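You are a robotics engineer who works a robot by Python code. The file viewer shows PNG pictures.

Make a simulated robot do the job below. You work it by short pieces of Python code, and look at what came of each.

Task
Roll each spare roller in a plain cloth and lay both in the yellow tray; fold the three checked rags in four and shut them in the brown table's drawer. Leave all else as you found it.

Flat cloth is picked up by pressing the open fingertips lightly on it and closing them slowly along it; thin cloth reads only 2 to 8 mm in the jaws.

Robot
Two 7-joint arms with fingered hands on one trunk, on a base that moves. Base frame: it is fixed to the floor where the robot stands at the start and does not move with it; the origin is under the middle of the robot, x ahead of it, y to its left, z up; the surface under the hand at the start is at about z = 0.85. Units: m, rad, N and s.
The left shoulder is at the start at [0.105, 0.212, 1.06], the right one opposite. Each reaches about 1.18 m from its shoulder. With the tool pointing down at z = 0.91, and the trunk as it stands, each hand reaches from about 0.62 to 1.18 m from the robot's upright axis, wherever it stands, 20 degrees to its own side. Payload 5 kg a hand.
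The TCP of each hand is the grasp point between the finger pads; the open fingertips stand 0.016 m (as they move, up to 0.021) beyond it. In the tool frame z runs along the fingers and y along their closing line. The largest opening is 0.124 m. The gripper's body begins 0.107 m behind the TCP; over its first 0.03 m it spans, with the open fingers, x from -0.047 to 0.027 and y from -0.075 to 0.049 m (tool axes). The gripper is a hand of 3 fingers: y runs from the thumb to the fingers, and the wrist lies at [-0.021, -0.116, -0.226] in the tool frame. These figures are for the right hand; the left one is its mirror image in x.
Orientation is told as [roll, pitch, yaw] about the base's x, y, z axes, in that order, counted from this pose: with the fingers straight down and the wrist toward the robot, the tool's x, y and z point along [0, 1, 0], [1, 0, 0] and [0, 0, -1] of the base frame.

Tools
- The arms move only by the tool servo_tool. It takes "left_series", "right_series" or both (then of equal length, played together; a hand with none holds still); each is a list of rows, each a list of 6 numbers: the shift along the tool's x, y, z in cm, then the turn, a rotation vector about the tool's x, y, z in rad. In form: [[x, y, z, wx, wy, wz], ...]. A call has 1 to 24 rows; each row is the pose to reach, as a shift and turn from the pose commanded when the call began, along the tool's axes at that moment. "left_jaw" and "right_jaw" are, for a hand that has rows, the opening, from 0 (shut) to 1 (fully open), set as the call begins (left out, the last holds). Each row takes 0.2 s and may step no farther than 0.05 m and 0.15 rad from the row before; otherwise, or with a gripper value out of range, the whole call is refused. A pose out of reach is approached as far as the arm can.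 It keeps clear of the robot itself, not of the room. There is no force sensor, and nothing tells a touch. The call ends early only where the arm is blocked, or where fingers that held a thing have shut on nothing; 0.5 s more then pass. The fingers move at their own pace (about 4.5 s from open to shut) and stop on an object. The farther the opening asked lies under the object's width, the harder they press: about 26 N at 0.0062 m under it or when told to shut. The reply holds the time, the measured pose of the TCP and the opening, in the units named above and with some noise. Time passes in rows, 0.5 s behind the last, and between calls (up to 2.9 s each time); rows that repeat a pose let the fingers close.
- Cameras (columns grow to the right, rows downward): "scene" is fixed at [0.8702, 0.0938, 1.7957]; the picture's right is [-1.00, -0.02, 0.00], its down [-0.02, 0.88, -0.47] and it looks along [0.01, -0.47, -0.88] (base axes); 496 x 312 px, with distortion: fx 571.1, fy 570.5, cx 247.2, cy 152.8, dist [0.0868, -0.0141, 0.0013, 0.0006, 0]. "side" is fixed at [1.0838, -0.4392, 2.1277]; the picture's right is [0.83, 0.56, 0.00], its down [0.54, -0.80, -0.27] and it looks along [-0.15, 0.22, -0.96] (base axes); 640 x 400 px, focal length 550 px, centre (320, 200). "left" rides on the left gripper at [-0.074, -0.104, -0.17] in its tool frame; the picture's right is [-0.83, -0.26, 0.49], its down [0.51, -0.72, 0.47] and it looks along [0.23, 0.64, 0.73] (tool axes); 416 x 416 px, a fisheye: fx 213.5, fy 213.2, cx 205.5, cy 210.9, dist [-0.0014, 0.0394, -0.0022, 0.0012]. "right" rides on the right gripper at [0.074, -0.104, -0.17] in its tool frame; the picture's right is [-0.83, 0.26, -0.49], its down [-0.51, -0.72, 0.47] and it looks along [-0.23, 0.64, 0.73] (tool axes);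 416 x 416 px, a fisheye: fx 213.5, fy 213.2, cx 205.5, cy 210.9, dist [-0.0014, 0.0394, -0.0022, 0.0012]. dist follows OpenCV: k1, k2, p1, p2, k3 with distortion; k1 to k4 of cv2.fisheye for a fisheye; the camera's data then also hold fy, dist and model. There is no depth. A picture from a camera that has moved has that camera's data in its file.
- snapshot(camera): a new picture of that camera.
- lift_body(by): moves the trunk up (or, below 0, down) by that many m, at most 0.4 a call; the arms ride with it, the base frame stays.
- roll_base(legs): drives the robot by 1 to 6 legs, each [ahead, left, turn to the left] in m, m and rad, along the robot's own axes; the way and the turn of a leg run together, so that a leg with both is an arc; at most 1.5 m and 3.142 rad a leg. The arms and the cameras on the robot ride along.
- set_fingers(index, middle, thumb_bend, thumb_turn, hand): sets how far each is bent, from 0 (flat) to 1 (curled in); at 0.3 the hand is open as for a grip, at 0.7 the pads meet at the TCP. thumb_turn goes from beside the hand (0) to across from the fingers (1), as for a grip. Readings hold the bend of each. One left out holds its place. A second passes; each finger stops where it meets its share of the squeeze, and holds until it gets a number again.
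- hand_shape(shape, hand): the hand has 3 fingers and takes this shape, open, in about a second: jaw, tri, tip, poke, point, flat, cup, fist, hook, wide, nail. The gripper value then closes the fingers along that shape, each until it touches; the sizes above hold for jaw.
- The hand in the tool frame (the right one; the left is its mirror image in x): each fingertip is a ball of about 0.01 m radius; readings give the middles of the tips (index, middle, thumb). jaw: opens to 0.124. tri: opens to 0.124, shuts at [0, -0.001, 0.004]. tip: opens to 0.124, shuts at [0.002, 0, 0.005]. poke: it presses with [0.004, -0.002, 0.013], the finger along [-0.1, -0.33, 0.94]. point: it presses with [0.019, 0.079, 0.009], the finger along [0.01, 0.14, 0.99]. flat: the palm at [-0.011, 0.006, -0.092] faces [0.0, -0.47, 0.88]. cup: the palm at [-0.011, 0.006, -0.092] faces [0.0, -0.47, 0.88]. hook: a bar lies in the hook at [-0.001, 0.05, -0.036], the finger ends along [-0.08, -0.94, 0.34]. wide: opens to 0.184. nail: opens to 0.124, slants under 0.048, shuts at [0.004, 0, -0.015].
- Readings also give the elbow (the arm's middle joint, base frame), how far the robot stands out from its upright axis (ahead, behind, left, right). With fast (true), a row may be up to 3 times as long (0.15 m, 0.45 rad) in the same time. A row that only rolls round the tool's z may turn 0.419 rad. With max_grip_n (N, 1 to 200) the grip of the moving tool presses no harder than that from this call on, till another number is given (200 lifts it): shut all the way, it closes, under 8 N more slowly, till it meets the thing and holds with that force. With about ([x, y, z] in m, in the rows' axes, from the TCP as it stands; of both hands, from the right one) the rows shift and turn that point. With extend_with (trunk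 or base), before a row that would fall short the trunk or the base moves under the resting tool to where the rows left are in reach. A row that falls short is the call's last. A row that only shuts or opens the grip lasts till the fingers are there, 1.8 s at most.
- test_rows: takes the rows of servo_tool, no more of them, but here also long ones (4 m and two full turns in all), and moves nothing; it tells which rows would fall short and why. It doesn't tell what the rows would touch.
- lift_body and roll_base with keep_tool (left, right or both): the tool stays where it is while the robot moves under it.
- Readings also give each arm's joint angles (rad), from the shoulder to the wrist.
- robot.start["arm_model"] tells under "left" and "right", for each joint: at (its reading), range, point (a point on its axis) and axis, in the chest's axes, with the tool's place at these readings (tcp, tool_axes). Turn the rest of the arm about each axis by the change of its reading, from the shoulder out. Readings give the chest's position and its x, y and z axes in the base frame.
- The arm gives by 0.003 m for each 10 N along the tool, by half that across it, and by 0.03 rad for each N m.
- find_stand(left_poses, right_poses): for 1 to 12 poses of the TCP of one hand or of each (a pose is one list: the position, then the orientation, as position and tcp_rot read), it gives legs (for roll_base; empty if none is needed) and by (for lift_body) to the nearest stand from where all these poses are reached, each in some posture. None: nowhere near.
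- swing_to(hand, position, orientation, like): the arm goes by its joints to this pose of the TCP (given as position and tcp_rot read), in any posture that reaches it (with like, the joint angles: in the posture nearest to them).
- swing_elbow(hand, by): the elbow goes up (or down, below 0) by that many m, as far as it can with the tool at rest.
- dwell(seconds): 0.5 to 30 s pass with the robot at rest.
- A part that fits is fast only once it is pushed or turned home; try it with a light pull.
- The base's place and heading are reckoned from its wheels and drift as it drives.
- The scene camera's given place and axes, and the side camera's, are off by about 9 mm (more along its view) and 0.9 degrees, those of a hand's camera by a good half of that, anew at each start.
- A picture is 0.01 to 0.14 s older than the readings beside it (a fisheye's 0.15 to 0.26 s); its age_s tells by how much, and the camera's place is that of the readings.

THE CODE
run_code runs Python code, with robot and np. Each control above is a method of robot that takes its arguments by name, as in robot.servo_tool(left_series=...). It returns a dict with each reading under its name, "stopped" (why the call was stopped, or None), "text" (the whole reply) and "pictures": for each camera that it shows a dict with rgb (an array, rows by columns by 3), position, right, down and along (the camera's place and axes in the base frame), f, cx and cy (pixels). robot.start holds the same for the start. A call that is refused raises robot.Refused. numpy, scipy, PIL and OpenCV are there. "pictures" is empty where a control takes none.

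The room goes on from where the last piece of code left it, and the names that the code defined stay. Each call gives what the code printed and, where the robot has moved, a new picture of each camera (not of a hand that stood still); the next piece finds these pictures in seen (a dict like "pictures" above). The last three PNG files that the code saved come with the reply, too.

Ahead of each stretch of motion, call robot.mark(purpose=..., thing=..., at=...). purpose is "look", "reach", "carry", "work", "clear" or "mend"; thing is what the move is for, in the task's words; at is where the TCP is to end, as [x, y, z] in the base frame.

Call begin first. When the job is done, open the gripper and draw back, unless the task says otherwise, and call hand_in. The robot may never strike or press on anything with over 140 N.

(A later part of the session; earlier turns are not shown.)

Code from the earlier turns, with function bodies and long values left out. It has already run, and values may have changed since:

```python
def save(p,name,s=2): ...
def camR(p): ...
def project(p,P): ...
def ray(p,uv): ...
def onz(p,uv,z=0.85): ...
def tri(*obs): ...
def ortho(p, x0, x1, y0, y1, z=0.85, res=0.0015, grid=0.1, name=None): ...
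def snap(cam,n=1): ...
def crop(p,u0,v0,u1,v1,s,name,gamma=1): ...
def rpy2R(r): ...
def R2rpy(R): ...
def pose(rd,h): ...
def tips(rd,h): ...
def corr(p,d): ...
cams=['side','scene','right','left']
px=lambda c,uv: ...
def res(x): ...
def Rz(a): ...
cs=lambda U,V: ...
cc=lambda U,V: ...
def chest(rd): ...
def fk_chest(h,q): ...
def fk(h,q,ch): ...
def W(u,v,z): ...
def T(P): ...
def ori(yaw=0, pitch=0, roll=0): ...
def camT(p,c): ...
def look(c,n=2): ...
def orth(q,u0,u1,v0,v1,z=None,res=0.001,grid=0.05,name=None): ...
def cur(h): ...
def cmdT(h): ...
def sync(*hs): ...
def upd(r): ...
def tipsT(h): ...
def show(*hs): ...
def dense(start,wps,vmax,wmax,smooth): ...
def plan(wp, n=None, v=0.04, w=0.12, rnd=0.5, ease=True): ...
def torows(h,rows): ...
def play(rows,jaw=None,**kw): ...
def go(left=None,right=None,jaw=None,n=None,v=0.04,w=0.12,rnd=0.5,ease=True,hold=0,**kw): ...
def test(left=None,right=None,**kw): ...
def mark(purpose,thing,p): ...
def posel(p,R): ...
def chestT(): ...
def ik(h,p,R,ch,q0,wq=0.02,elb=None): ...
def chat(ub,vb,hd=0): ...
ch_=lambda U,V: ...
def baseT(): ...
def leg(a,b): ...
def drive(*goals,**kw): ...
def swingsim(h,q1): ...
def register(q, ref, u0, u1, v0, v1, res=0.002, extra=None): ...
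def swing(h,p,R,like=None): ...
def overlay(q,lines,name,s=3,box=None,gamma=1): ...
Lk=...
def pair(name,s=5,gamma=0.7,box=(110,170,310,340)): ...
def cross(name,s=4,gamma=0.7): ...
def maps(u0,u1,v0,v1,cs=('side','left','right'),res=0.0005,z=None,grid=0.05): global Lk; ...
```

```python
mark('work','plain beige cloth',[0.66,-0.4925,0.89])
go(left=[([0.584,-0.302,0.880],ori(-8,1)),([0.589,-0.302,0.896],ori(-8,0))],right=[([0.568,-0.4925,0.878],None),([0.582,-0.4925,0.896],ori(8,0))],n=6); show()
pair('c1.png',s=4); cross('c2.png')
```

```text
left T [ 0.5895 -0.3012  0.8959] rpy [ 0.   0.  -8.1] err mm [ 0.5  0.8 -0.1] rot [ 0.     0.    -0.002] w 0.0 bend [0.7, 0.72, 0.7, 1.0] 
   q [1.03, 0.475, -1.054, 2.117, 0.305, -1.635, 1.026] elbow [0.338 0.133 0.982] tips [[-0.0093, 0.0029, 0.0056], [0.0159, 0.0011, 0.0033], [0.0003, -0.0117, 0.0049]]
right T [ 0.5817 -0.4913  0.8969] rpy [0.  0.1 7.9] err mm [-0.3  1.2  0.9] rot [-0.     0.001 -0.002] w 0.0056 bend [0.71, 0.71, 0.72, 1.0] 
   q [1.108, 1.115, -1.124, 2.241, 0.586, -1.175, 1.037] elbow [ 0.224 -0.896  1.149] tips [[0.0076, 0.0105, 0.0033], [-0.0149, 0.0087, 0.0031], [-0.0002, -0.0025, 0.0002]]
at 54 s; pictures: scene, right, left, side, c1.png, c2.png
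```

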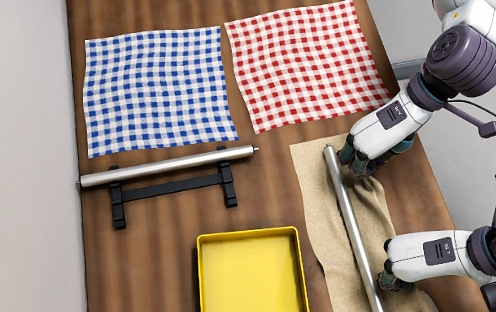

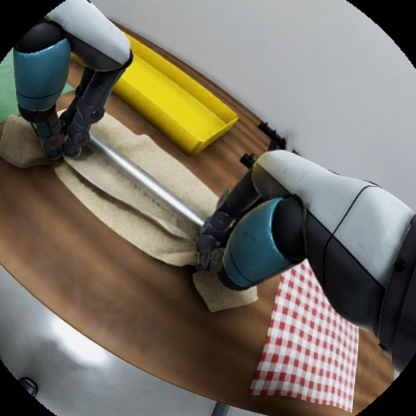

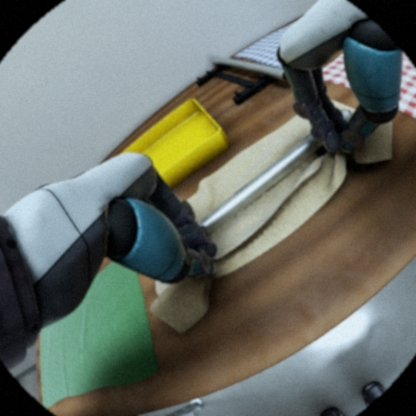

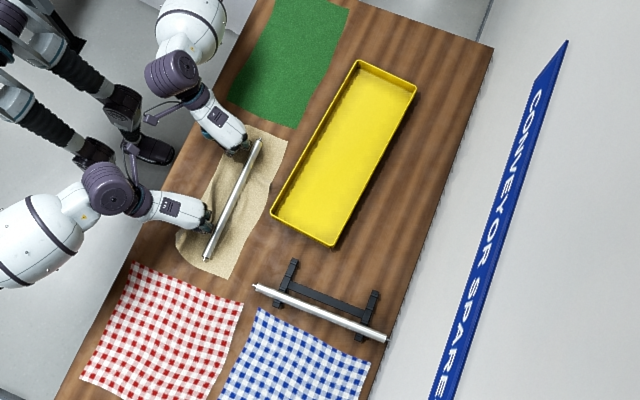

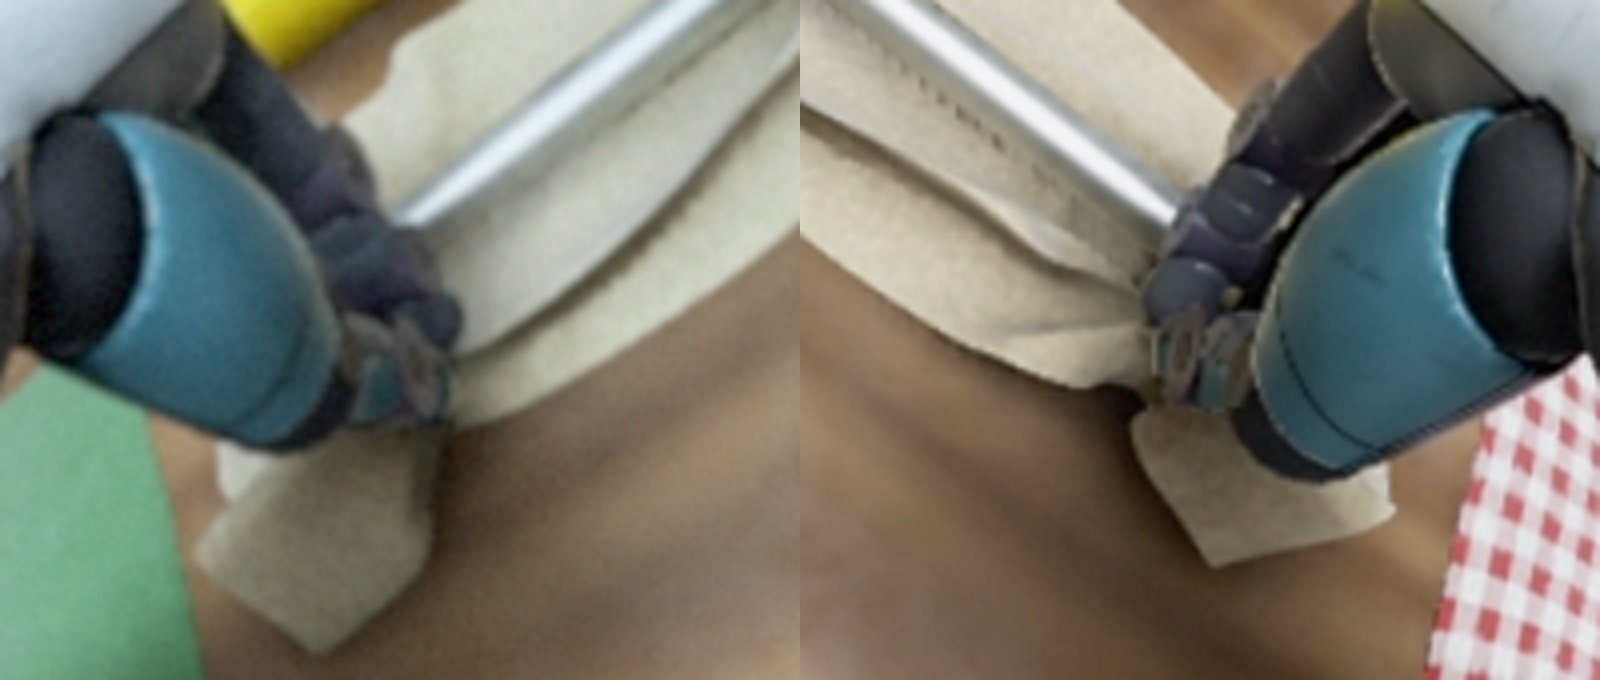

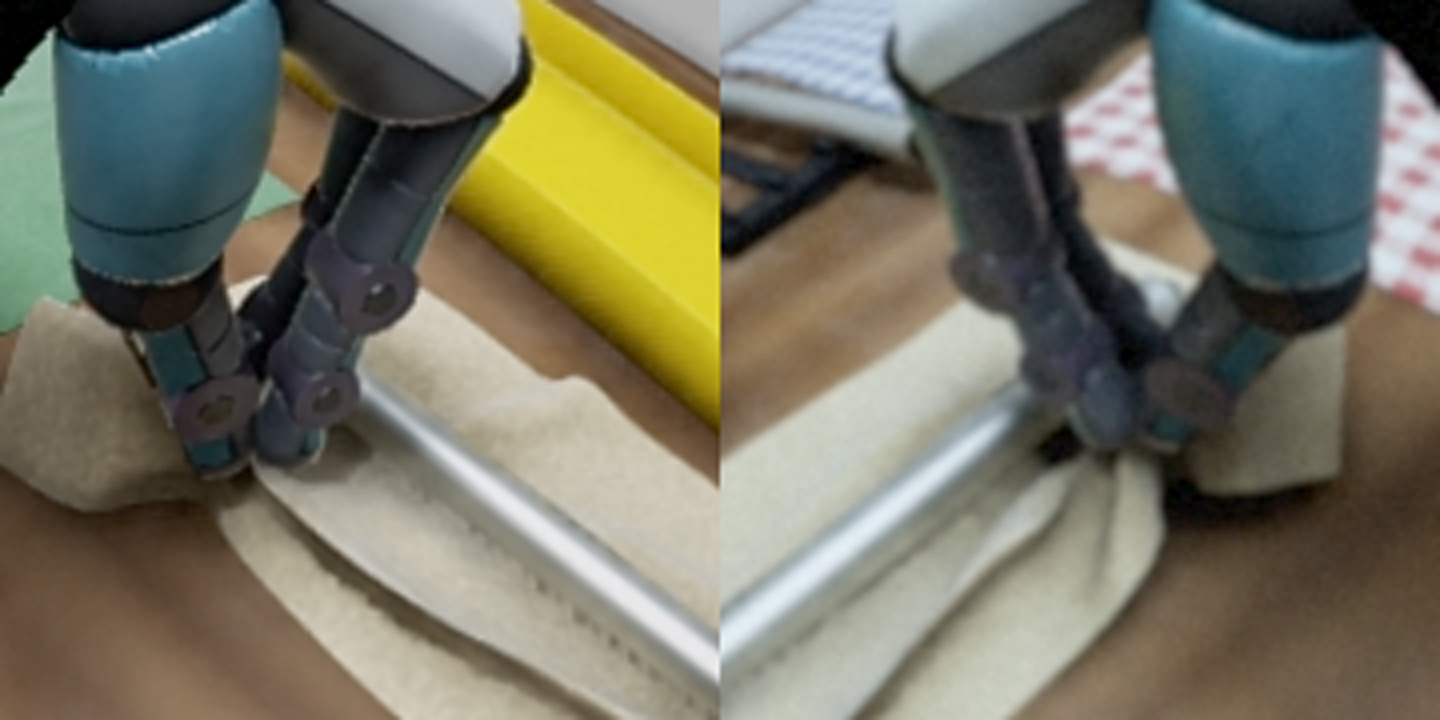

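```python
go(left=[([0.605,-0.298,0.918],None),([0.645,-0.294,0.92],None),([0.680,-0.294,0.895],None)],right=[([0.603,-0.497,0.918],None),([0.645,-0.502,0.92],None),([0.680,-0.502,0.895],None)],v=0.013); show()
cross('c2.png'); maps(0.45,0.78,-0.65,-0.15,cs=('side','right'))
```

```text
left T [ 0.6803 -0.2941  0.8958] rpy [ 0.   0.  -8.2] err mm [ 0.3 -0.1  0.8] rot [ 0.     0.    -0.003] w 0.0 bend [0.7, 0.72, 0.7, 1.0] 
   q [1.107, 0.443, -1.016, 1.909, 0.379, -1.513, 0.934] elbow [0.367 0.121 1.004] tips [[-0.0093, 0.0029, 0.0056], [0.0162, 0.0002, 0.004], [-0.0001, -0.0108, 0.0045]]
right T [ 0.6799 -0.5009  0.8965] rpy [0.2 0.  8. ] err mm [-0.1  1.1  1.5] rot [ 0.003  0.    -0.   ] w 0.0056 bend [0.71, 0.71, 0.72, 1.0] 
   q [1.194, 1.004, -1.112, 1.998, 0.688, -1.121, 0.885] elbow [ 0.271 -0.866  1.137] tips [[0.0076, 0.0105, 0.0033], [-0.0149, 0.0087, 0.0031], [-0.0002, -0.0025, 0.0002]]
at 61 s; pictures: scene, right, left, side, c2.png, o0.png, o1.png
```

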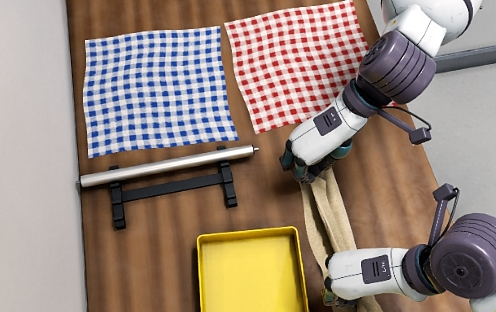

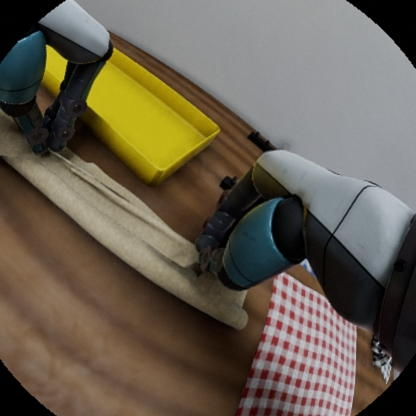

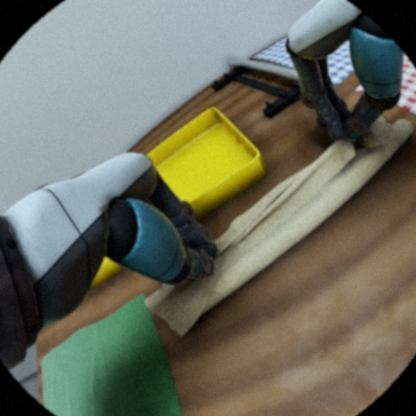

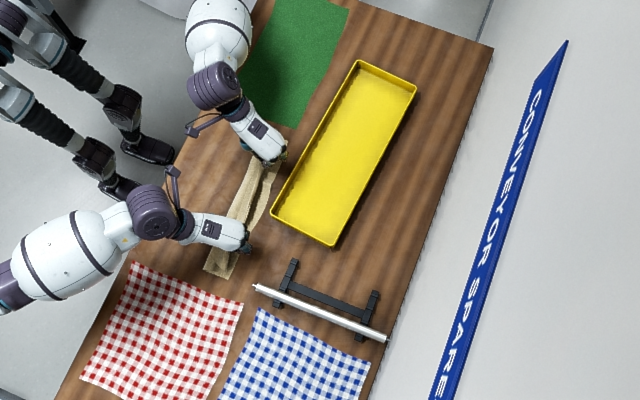

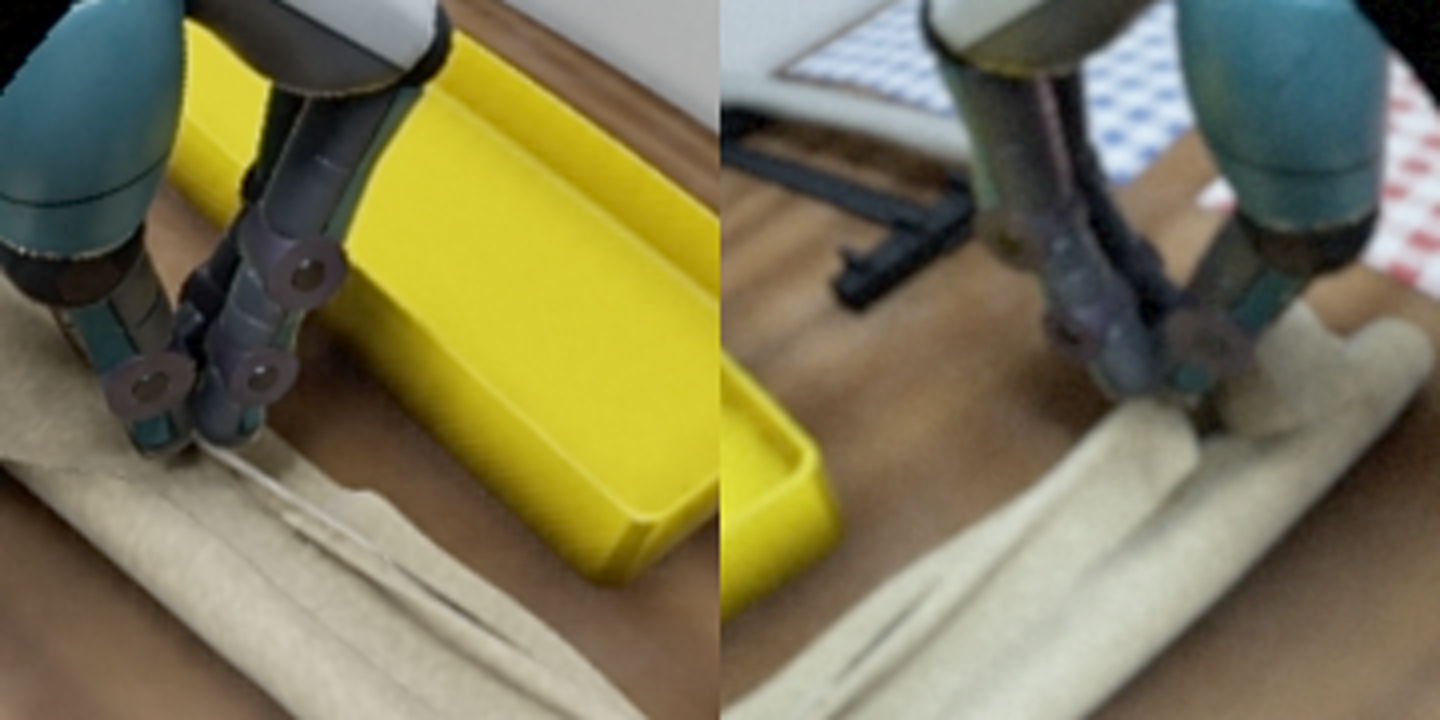

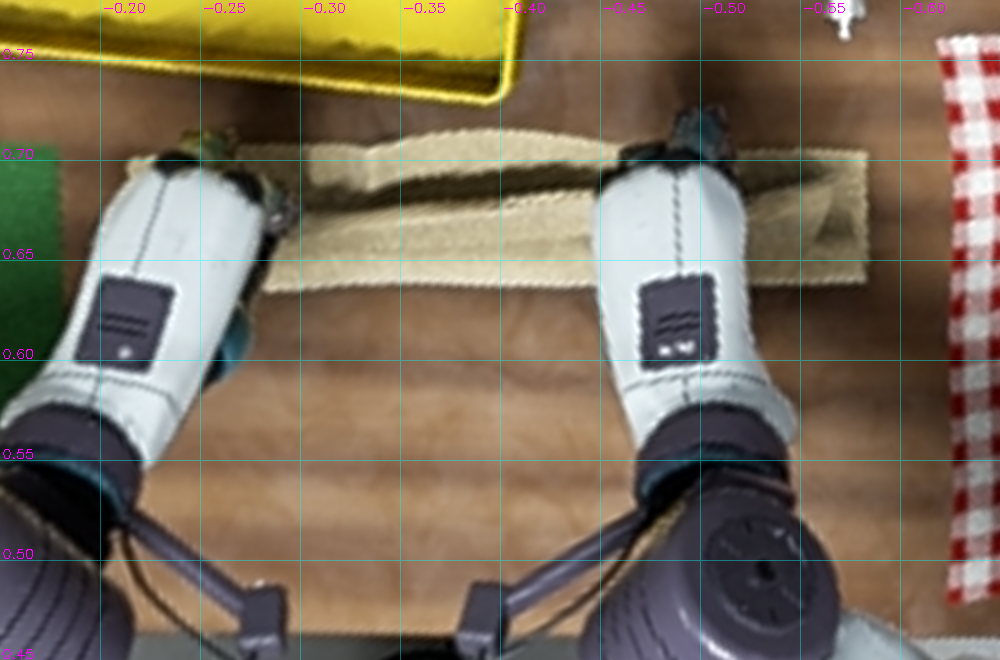

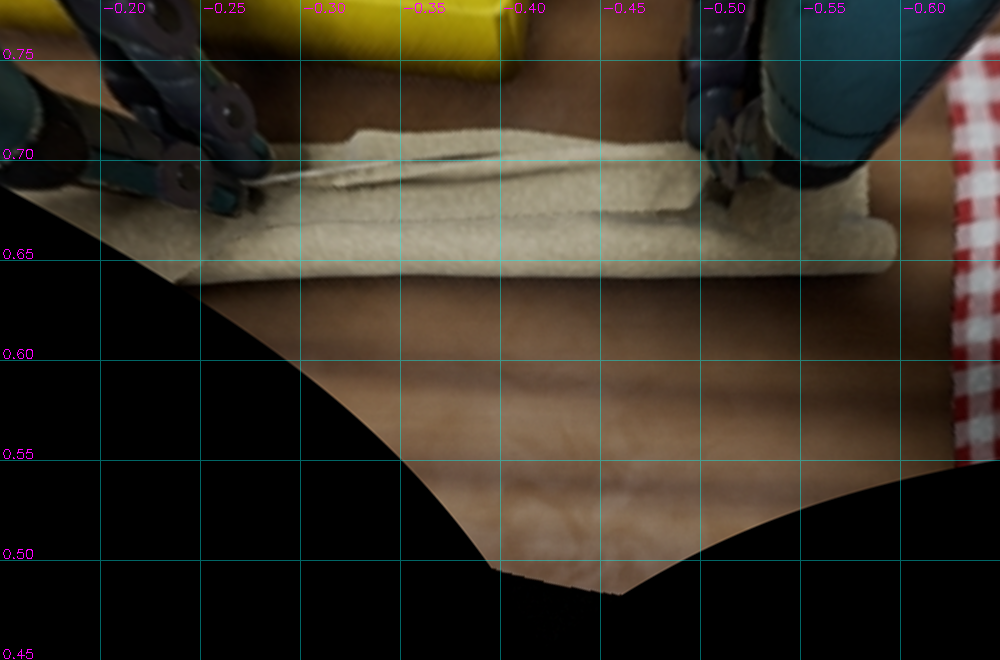

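```python
go(left=[([0.684,-0.294,0.897],None)],right=[([0.684,-0.502,0.897],None)],n=1,hold=2,jaw=0.035)
go(left=[([0.684,-0.293,0.925],None),([0.60,-0.29,0.95],ori(-10,12))],right=[([0.684,-0.503,0.925],None),([0.60,-0.506,0.95],ori(10,12))],v=0.025); show()
maps(0.55,0.78,-0.65,-0.15,cs=('side','right'),res=0.0004)
crop(Lk['scene'],270,120,400,312,6,'c1.png')
```

```text
left T [ 0.5997 -0.2893  0.9501] rpy [  0.  -12.3  -9.9] err mm [-0.3  0.7  0.1] rot [-0.001 -0.005  0.002] w 0.0344 bend [0.59, 0.59, 0.59, 1.0] 
   q [1.037, 0.536, -1.052, 2.236, 0.166, -1.569, 1.031] elbow [0.333 0.16  0.994] tips [[-0.009, 0.0273, 0.0053], [0.0155, 0.027, 0.0055], [0.0005, -0.0287, 0.0034]]
right T [ 0.5997 -0.5046  0.9507] rpy [ -0.1 -12.    9.7] err mm [-0.3  1.4  0.7] rot [-0.002 -0.001 -0.006] w 0.0333 bend [0.59, 0.59, 0.59, 1.0] 
   q [1.082, 1.206, -1.07, 2.316, 0.436, -1.044, 1.091] elbow [ 0.195 -0.917  1.175] tips [[0.0096, 0.0271, 0.0056], [-0.0153, 0.0274, 0.0049], [0.0003, -0.0278, 0.0042]]
at 67 s; pictures: scene, right, left, side, o0.png, o1.png, c1.png
```

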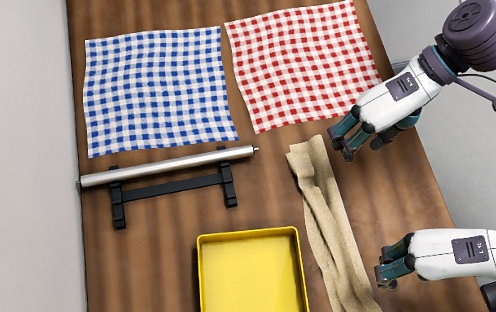

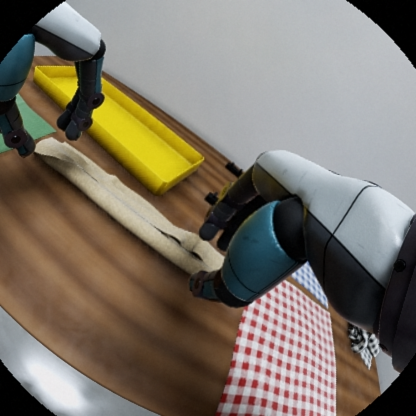

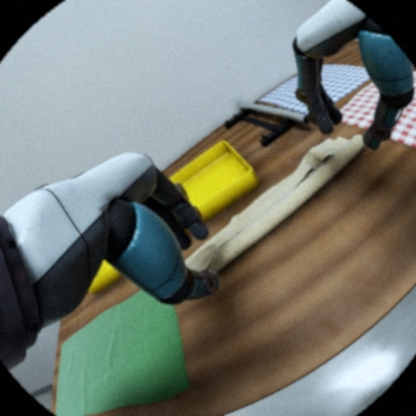

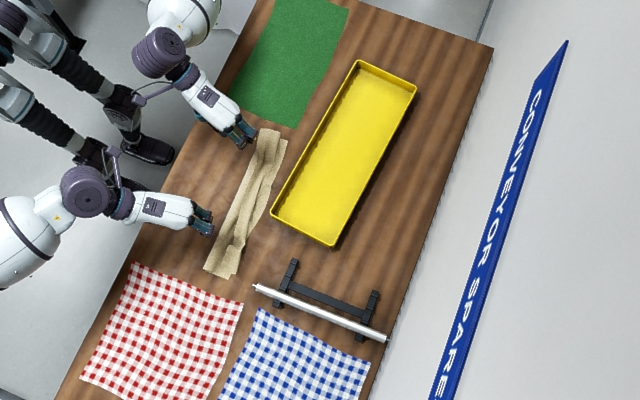

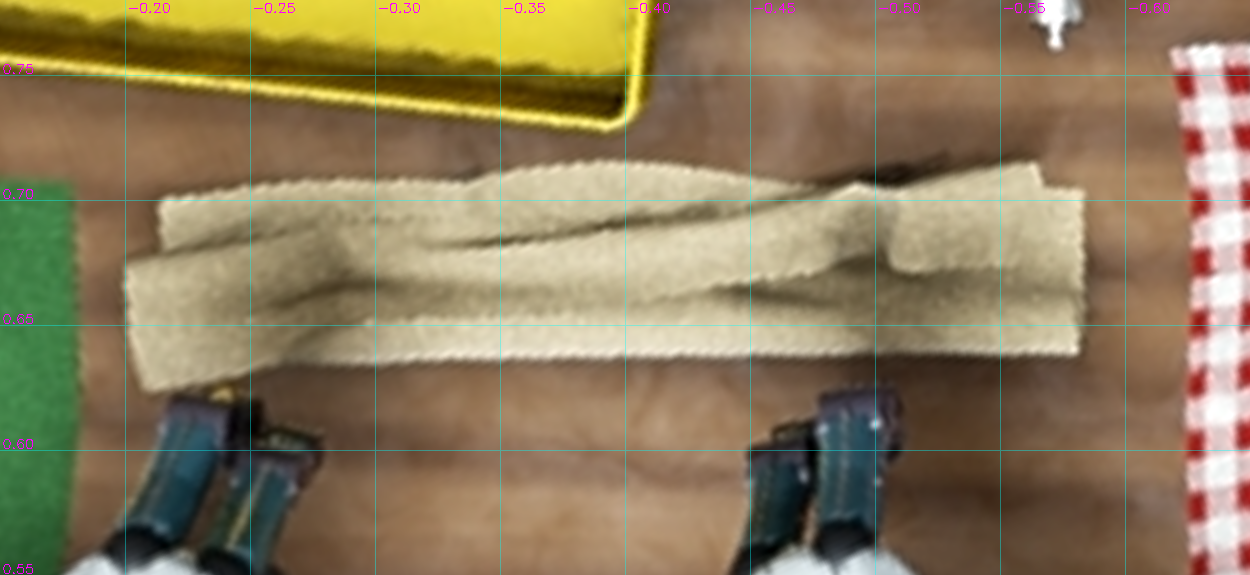

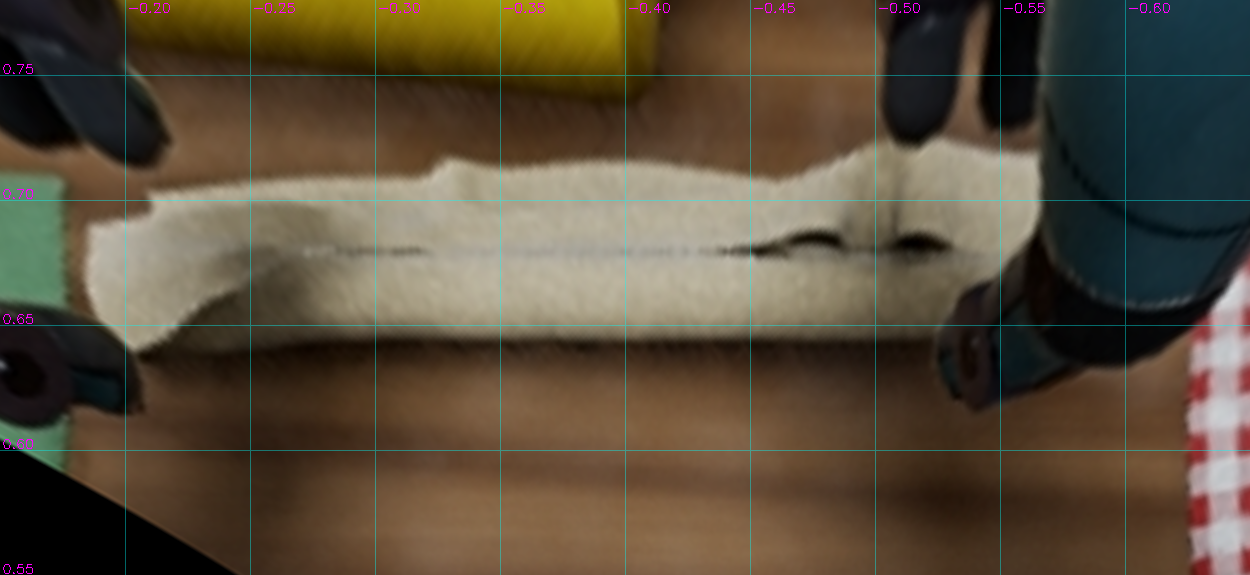

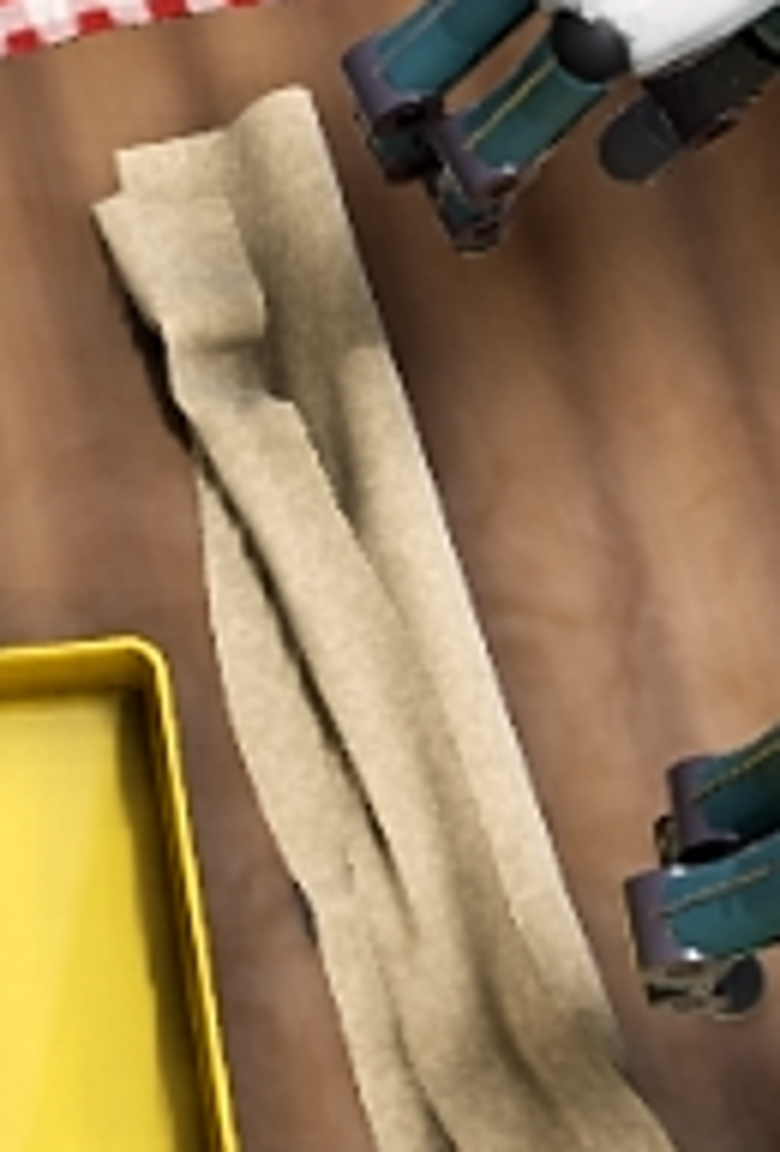

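```python
mark('mend','spare roller in the beige cloth',[0.655,-0.408,0.869])
go(left=[([0.58,-0.21,0.96],ori(-12,8)),([0.57,-0.17,0.965],ori(-14,8))],right=[([0.62,-0.44,0.935],ori(4,6)),([0.631,-0.408,0.893],ori(0,3))],v=0.025)
go(right=[([0.644,-0.408,0.884],None),([0.6495,-0.408,0.875],None),([0.650,-0.408,0.869],None)],v=0.008,rnd=0.2); show('right')
Lk={c:look(c,2) for c in cams}
crop(Lk['right'],110,170,310,340,5,'c1.png',0.7); crop(Lk['left'],246,70,416,240,6,'c2.png',0.7); crop(Lk['scene'],270,120,400,312,5,'c3.png')
```

```text
right T [ 0.6499 -0.4078  0.8701] rpy [-0.2 -2.8 -0.2] err mm [-0.1  0.2  1.1] rot [-0.004  0.003 -0.004] w 0.0335 bend [0.59, 0.59, 0.59, 1.0] 
   q [1.119, 0.827, -1.134, 2.08, 0.401, -1.351, 1.162] elbow [ 0.301 -0.811  1.074] tips [[0.0096, 0.0271, 0.0056], [-0.0153, 0.0274, 0.0049], [0.0003, -0.0278, 0.0042]]
at 70 s; pictures: scene, right, left, side, c1.png, c2.png, c3.png
```

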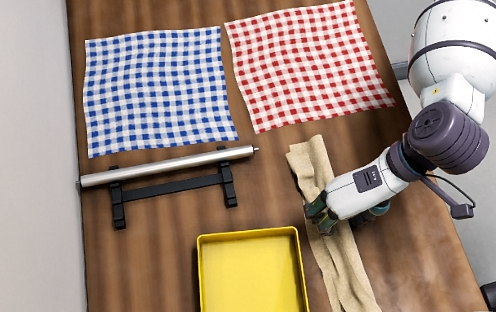

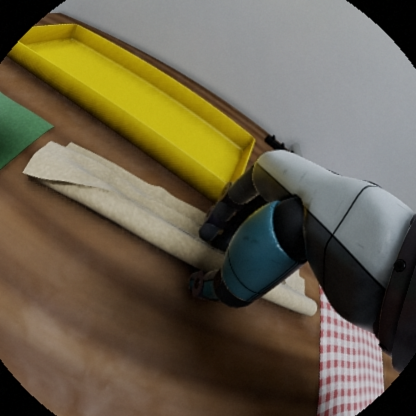

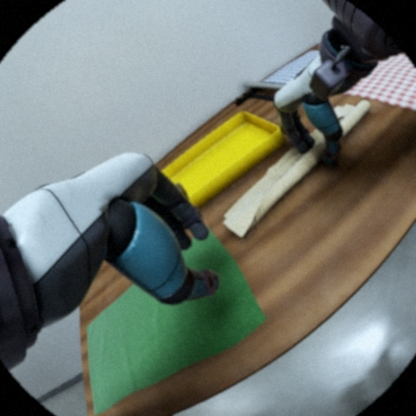

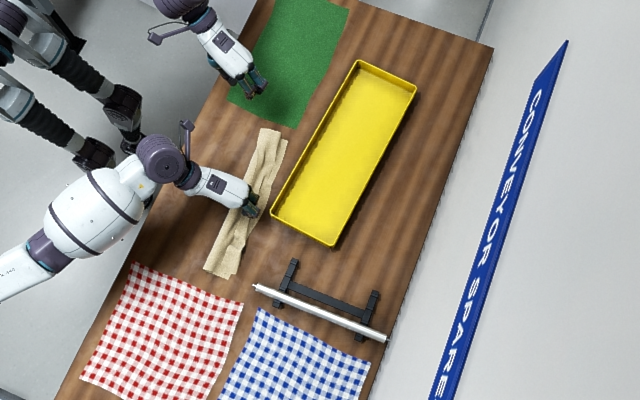

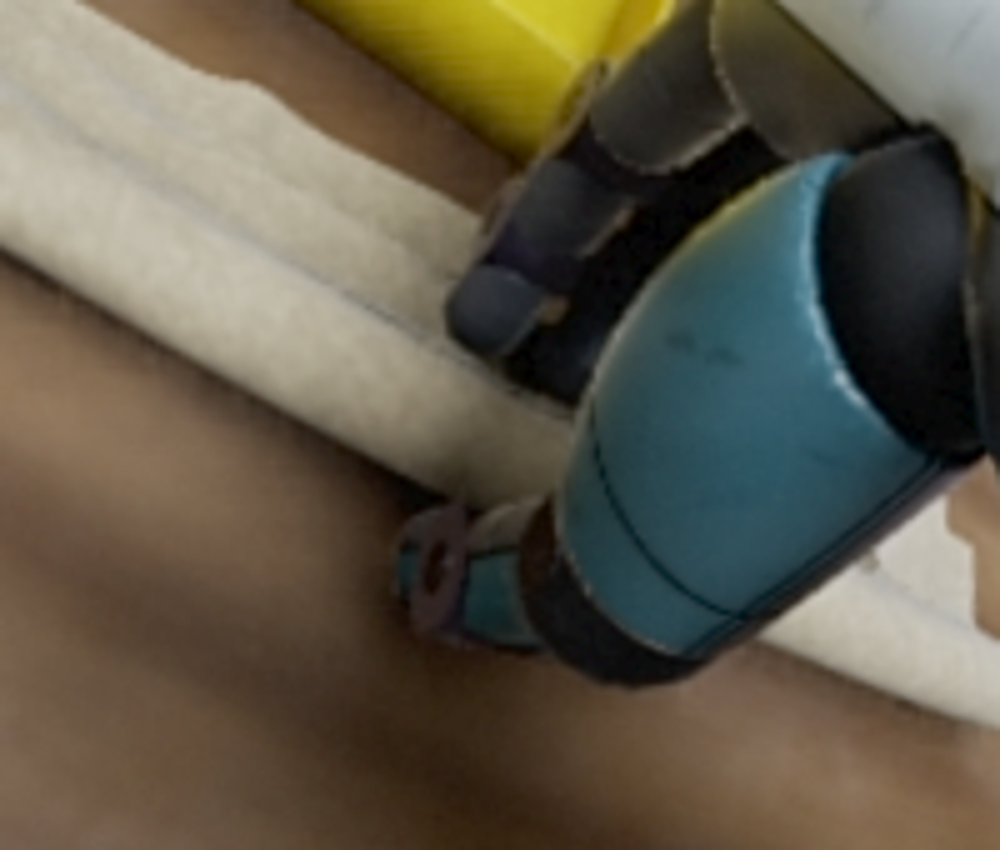

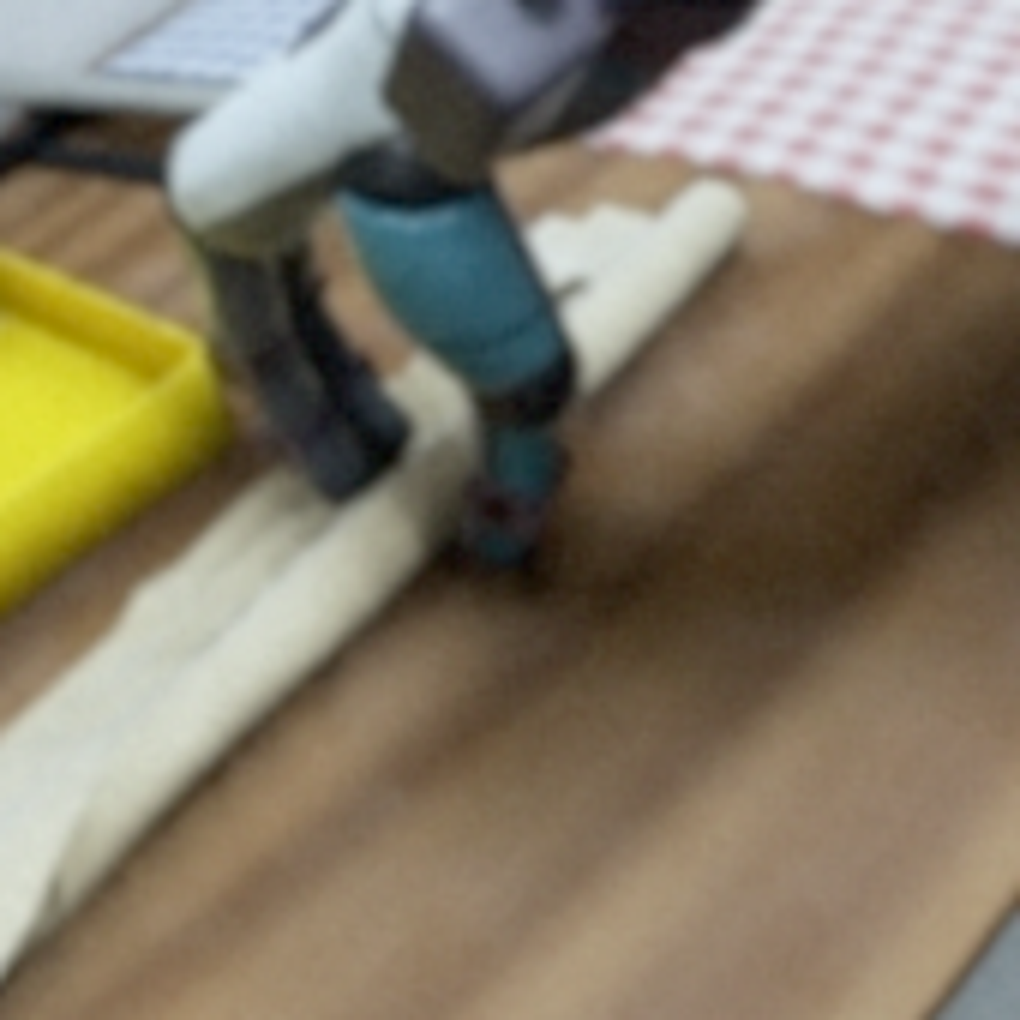

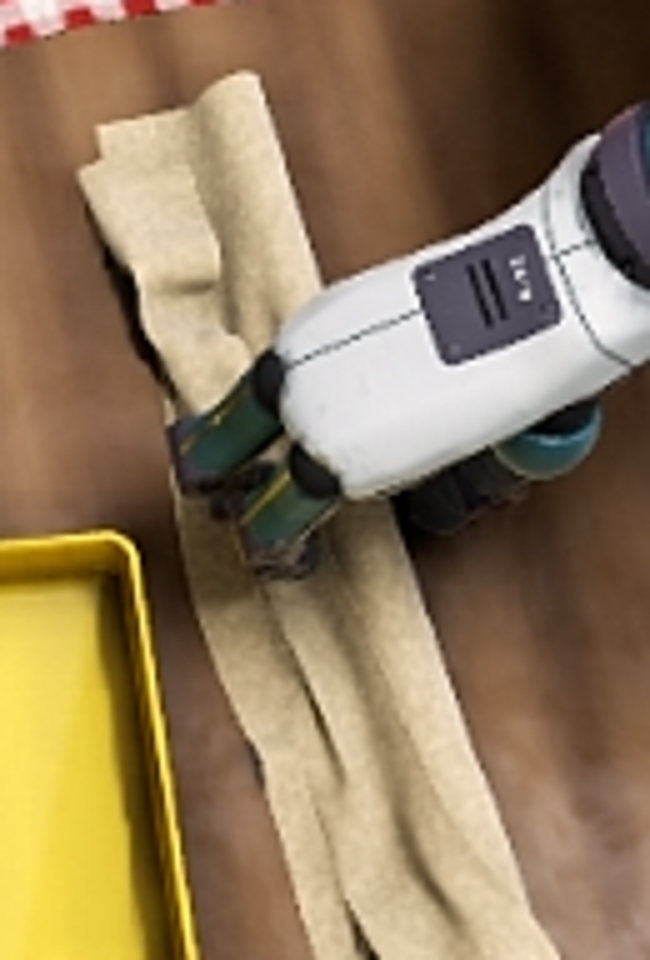

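```python
go(right=[([0.655,-0.408,0.8685],None)],n=2,ease=False,hold=3,jaw=0.0); show('right')
go(right=[([0.652,-0.408,0.90],None)],v=0.012); show('right')
Lk={c:look(c,2) for c in cams}
crop(Lk['right'],0,110,330,360,4,'c1.png',0.7); crop(Lk['left'],200,70,416,260,5,'c2.png',0.7)
```

```text
right T [ 0.6556 -0.407   0.8702] rpy [-0.1 -2.8 -0.2] err mm [0.6 1.  1.7] rot [-0.002  0.003 -0.004] w 0.014 bend [0.64, 0.65, 0.63, 1.0] 
   q [1.134, 0.824, -1.148, 2.066, 0.408, -1.342, 1.166] elbow [ 0.305 -0.81   1.077] tips [[0.0101, 0.0167, 0.0064], [-0.0165, 0.0175, 0.0068], [0.0001, -0.0236, 0.0038]]
right T [ 0.6519 -0.408   0.9009] rpy [-0.2 -2.9 -0.2] err mm [-0.1  0.   0.9] rot [-0.004  0.001 -0.004] w 0.0083 bend [0.71, 0.71, 0.66, 1.0] 
   q [1.157, 0.834, -1.121, 2.108, 0.447, -1.391, 1.154] elbow [ 0.309 -0.813  1.086] tips [[0.0078, 0.0062, 0.0034], [-0.0147, 0.0068, 0.0011], [-0.0005, -0.0099, 0.0014]]
at 74 s; pictures: scene, right, side, c1.png, c2.png
```

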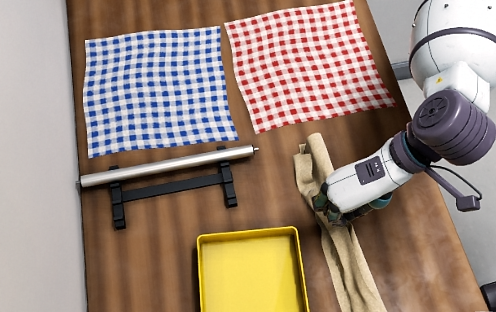

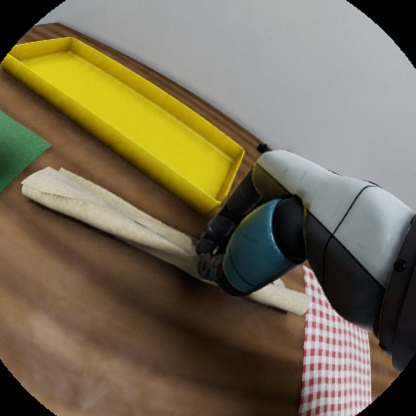

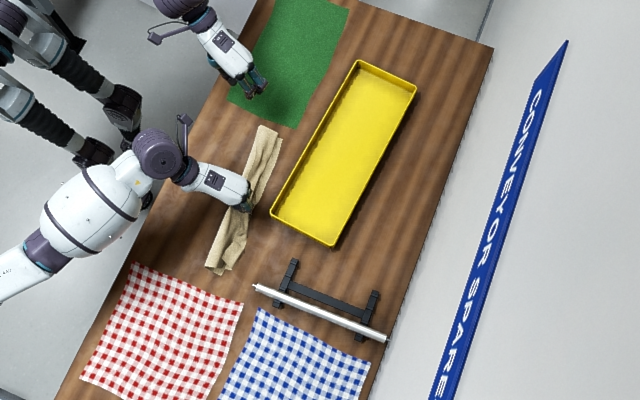

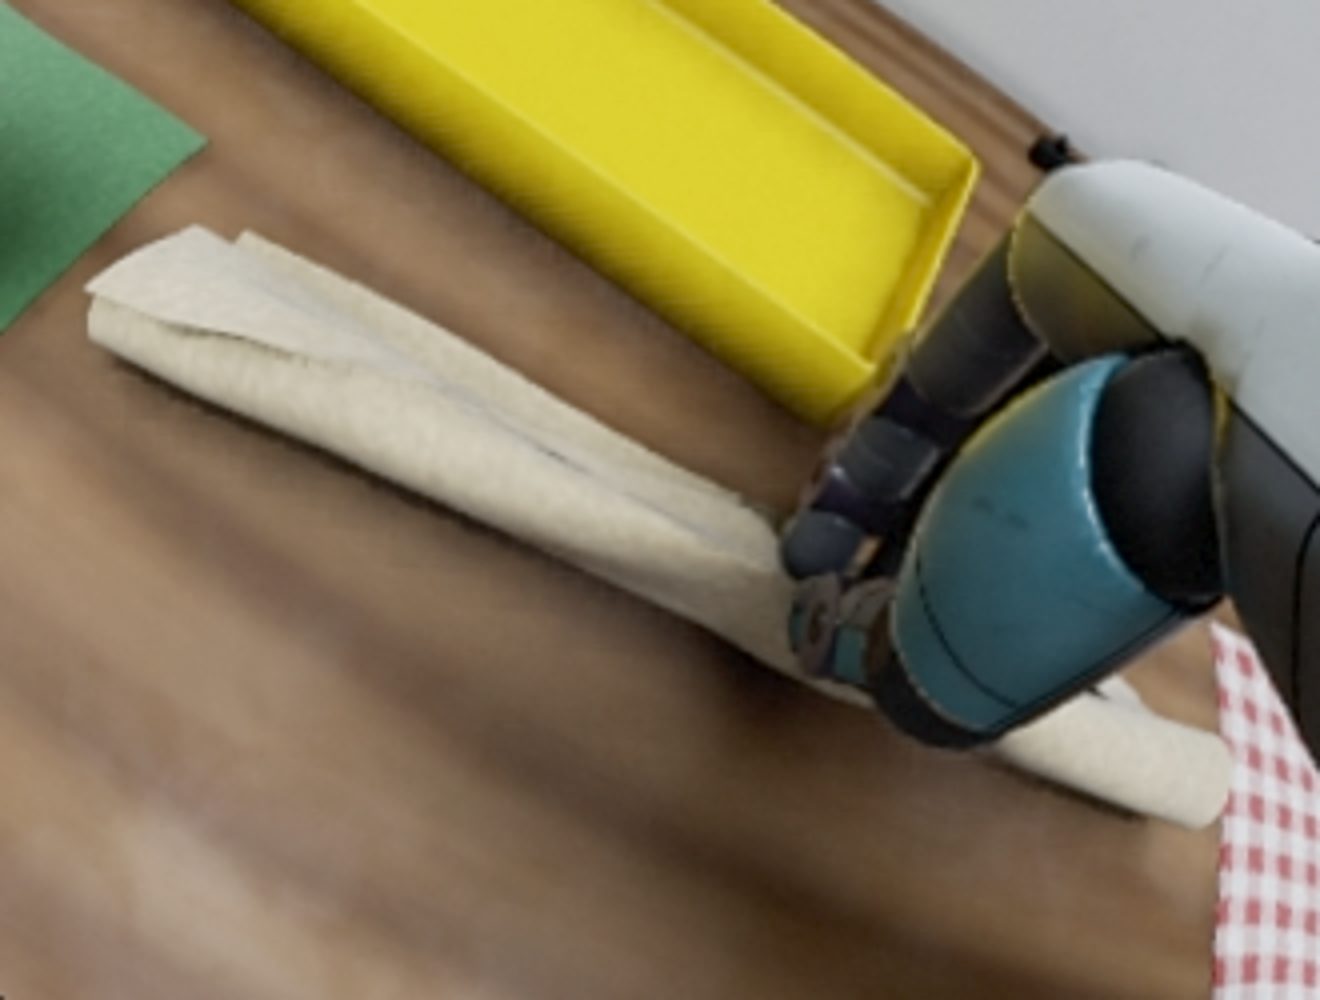

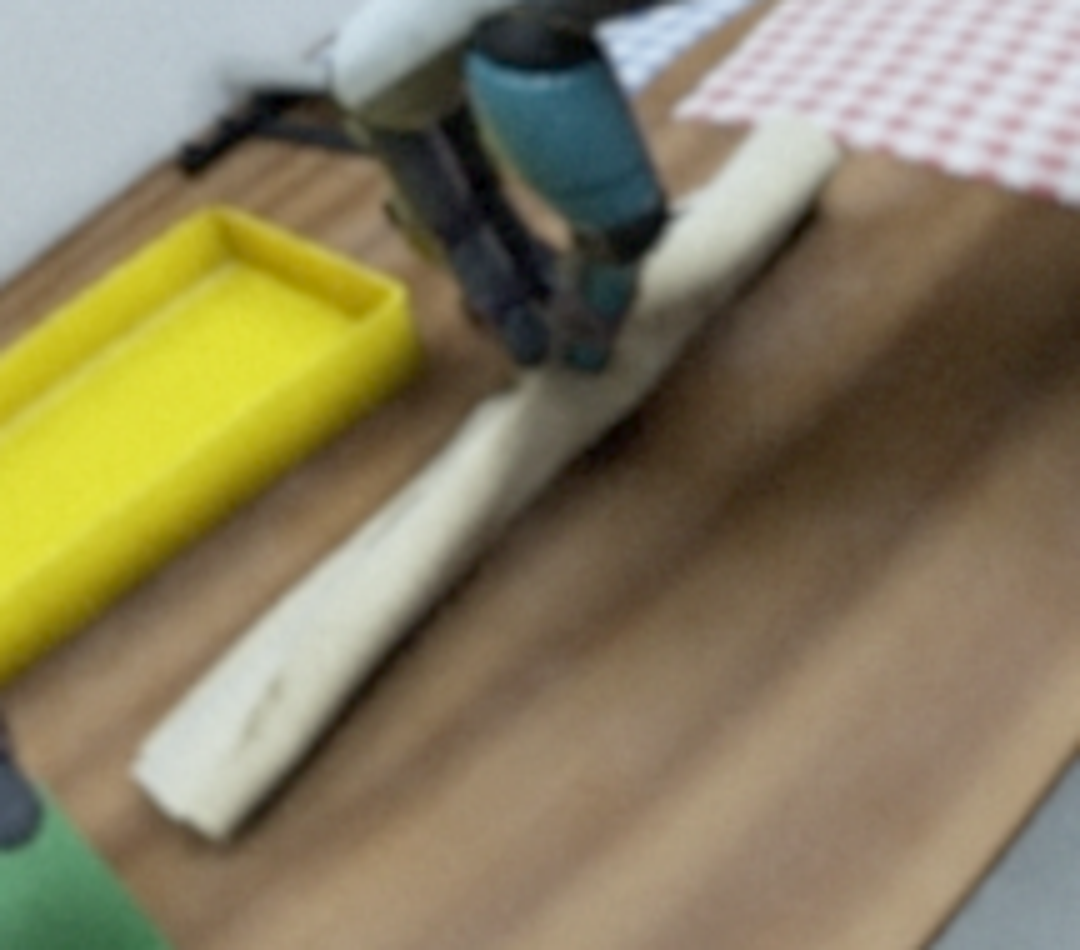

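```python
go(right=[([0.664,-0.408,0.892],None),([0.668,-0.408,0.886],ori(0,0))],n=3)
go(right=[([0.668,-0.408,0.888],None)],n=1,hold=2,jaw=0.03)
go(right=[([0.665,-0.41,0.915],None),([0.60,-0.53,0.965],ori(30,0))],v=0.03); show('right')
maps(0.55,0.78,-0.65,-0.15,cs=('side',),res=0.0004)
crop(Lk['scene'],270,120,400,312,6,'c1.png'); crop(Lk['left'],200,70,416,260,5,'c2.png',0.8)
```

```text
right T [ 0.5997 -0.5295  0.965 ] rpy [-0.3  0.1 30. ] err mm [-0.3  0.5 -0. ] rot [-0.005 -0.001 -0.   ] w 0.031 bend [0.6, 0.6, 0.6, 1.0] 
   q [1.22, 1.237, -1.066, 2.169, 1.042, -0.963, 0.438] elbow [ 0.202 -0.922  1.206] tips [[0.0096, 0.0245, 0.005], [-0.0155, 0.0246, 0.0053], [0.0, -0.0257, 0.0036]]
at 79 s; pictures: scene, right, side, o0.png, c1.png, c2.png
```

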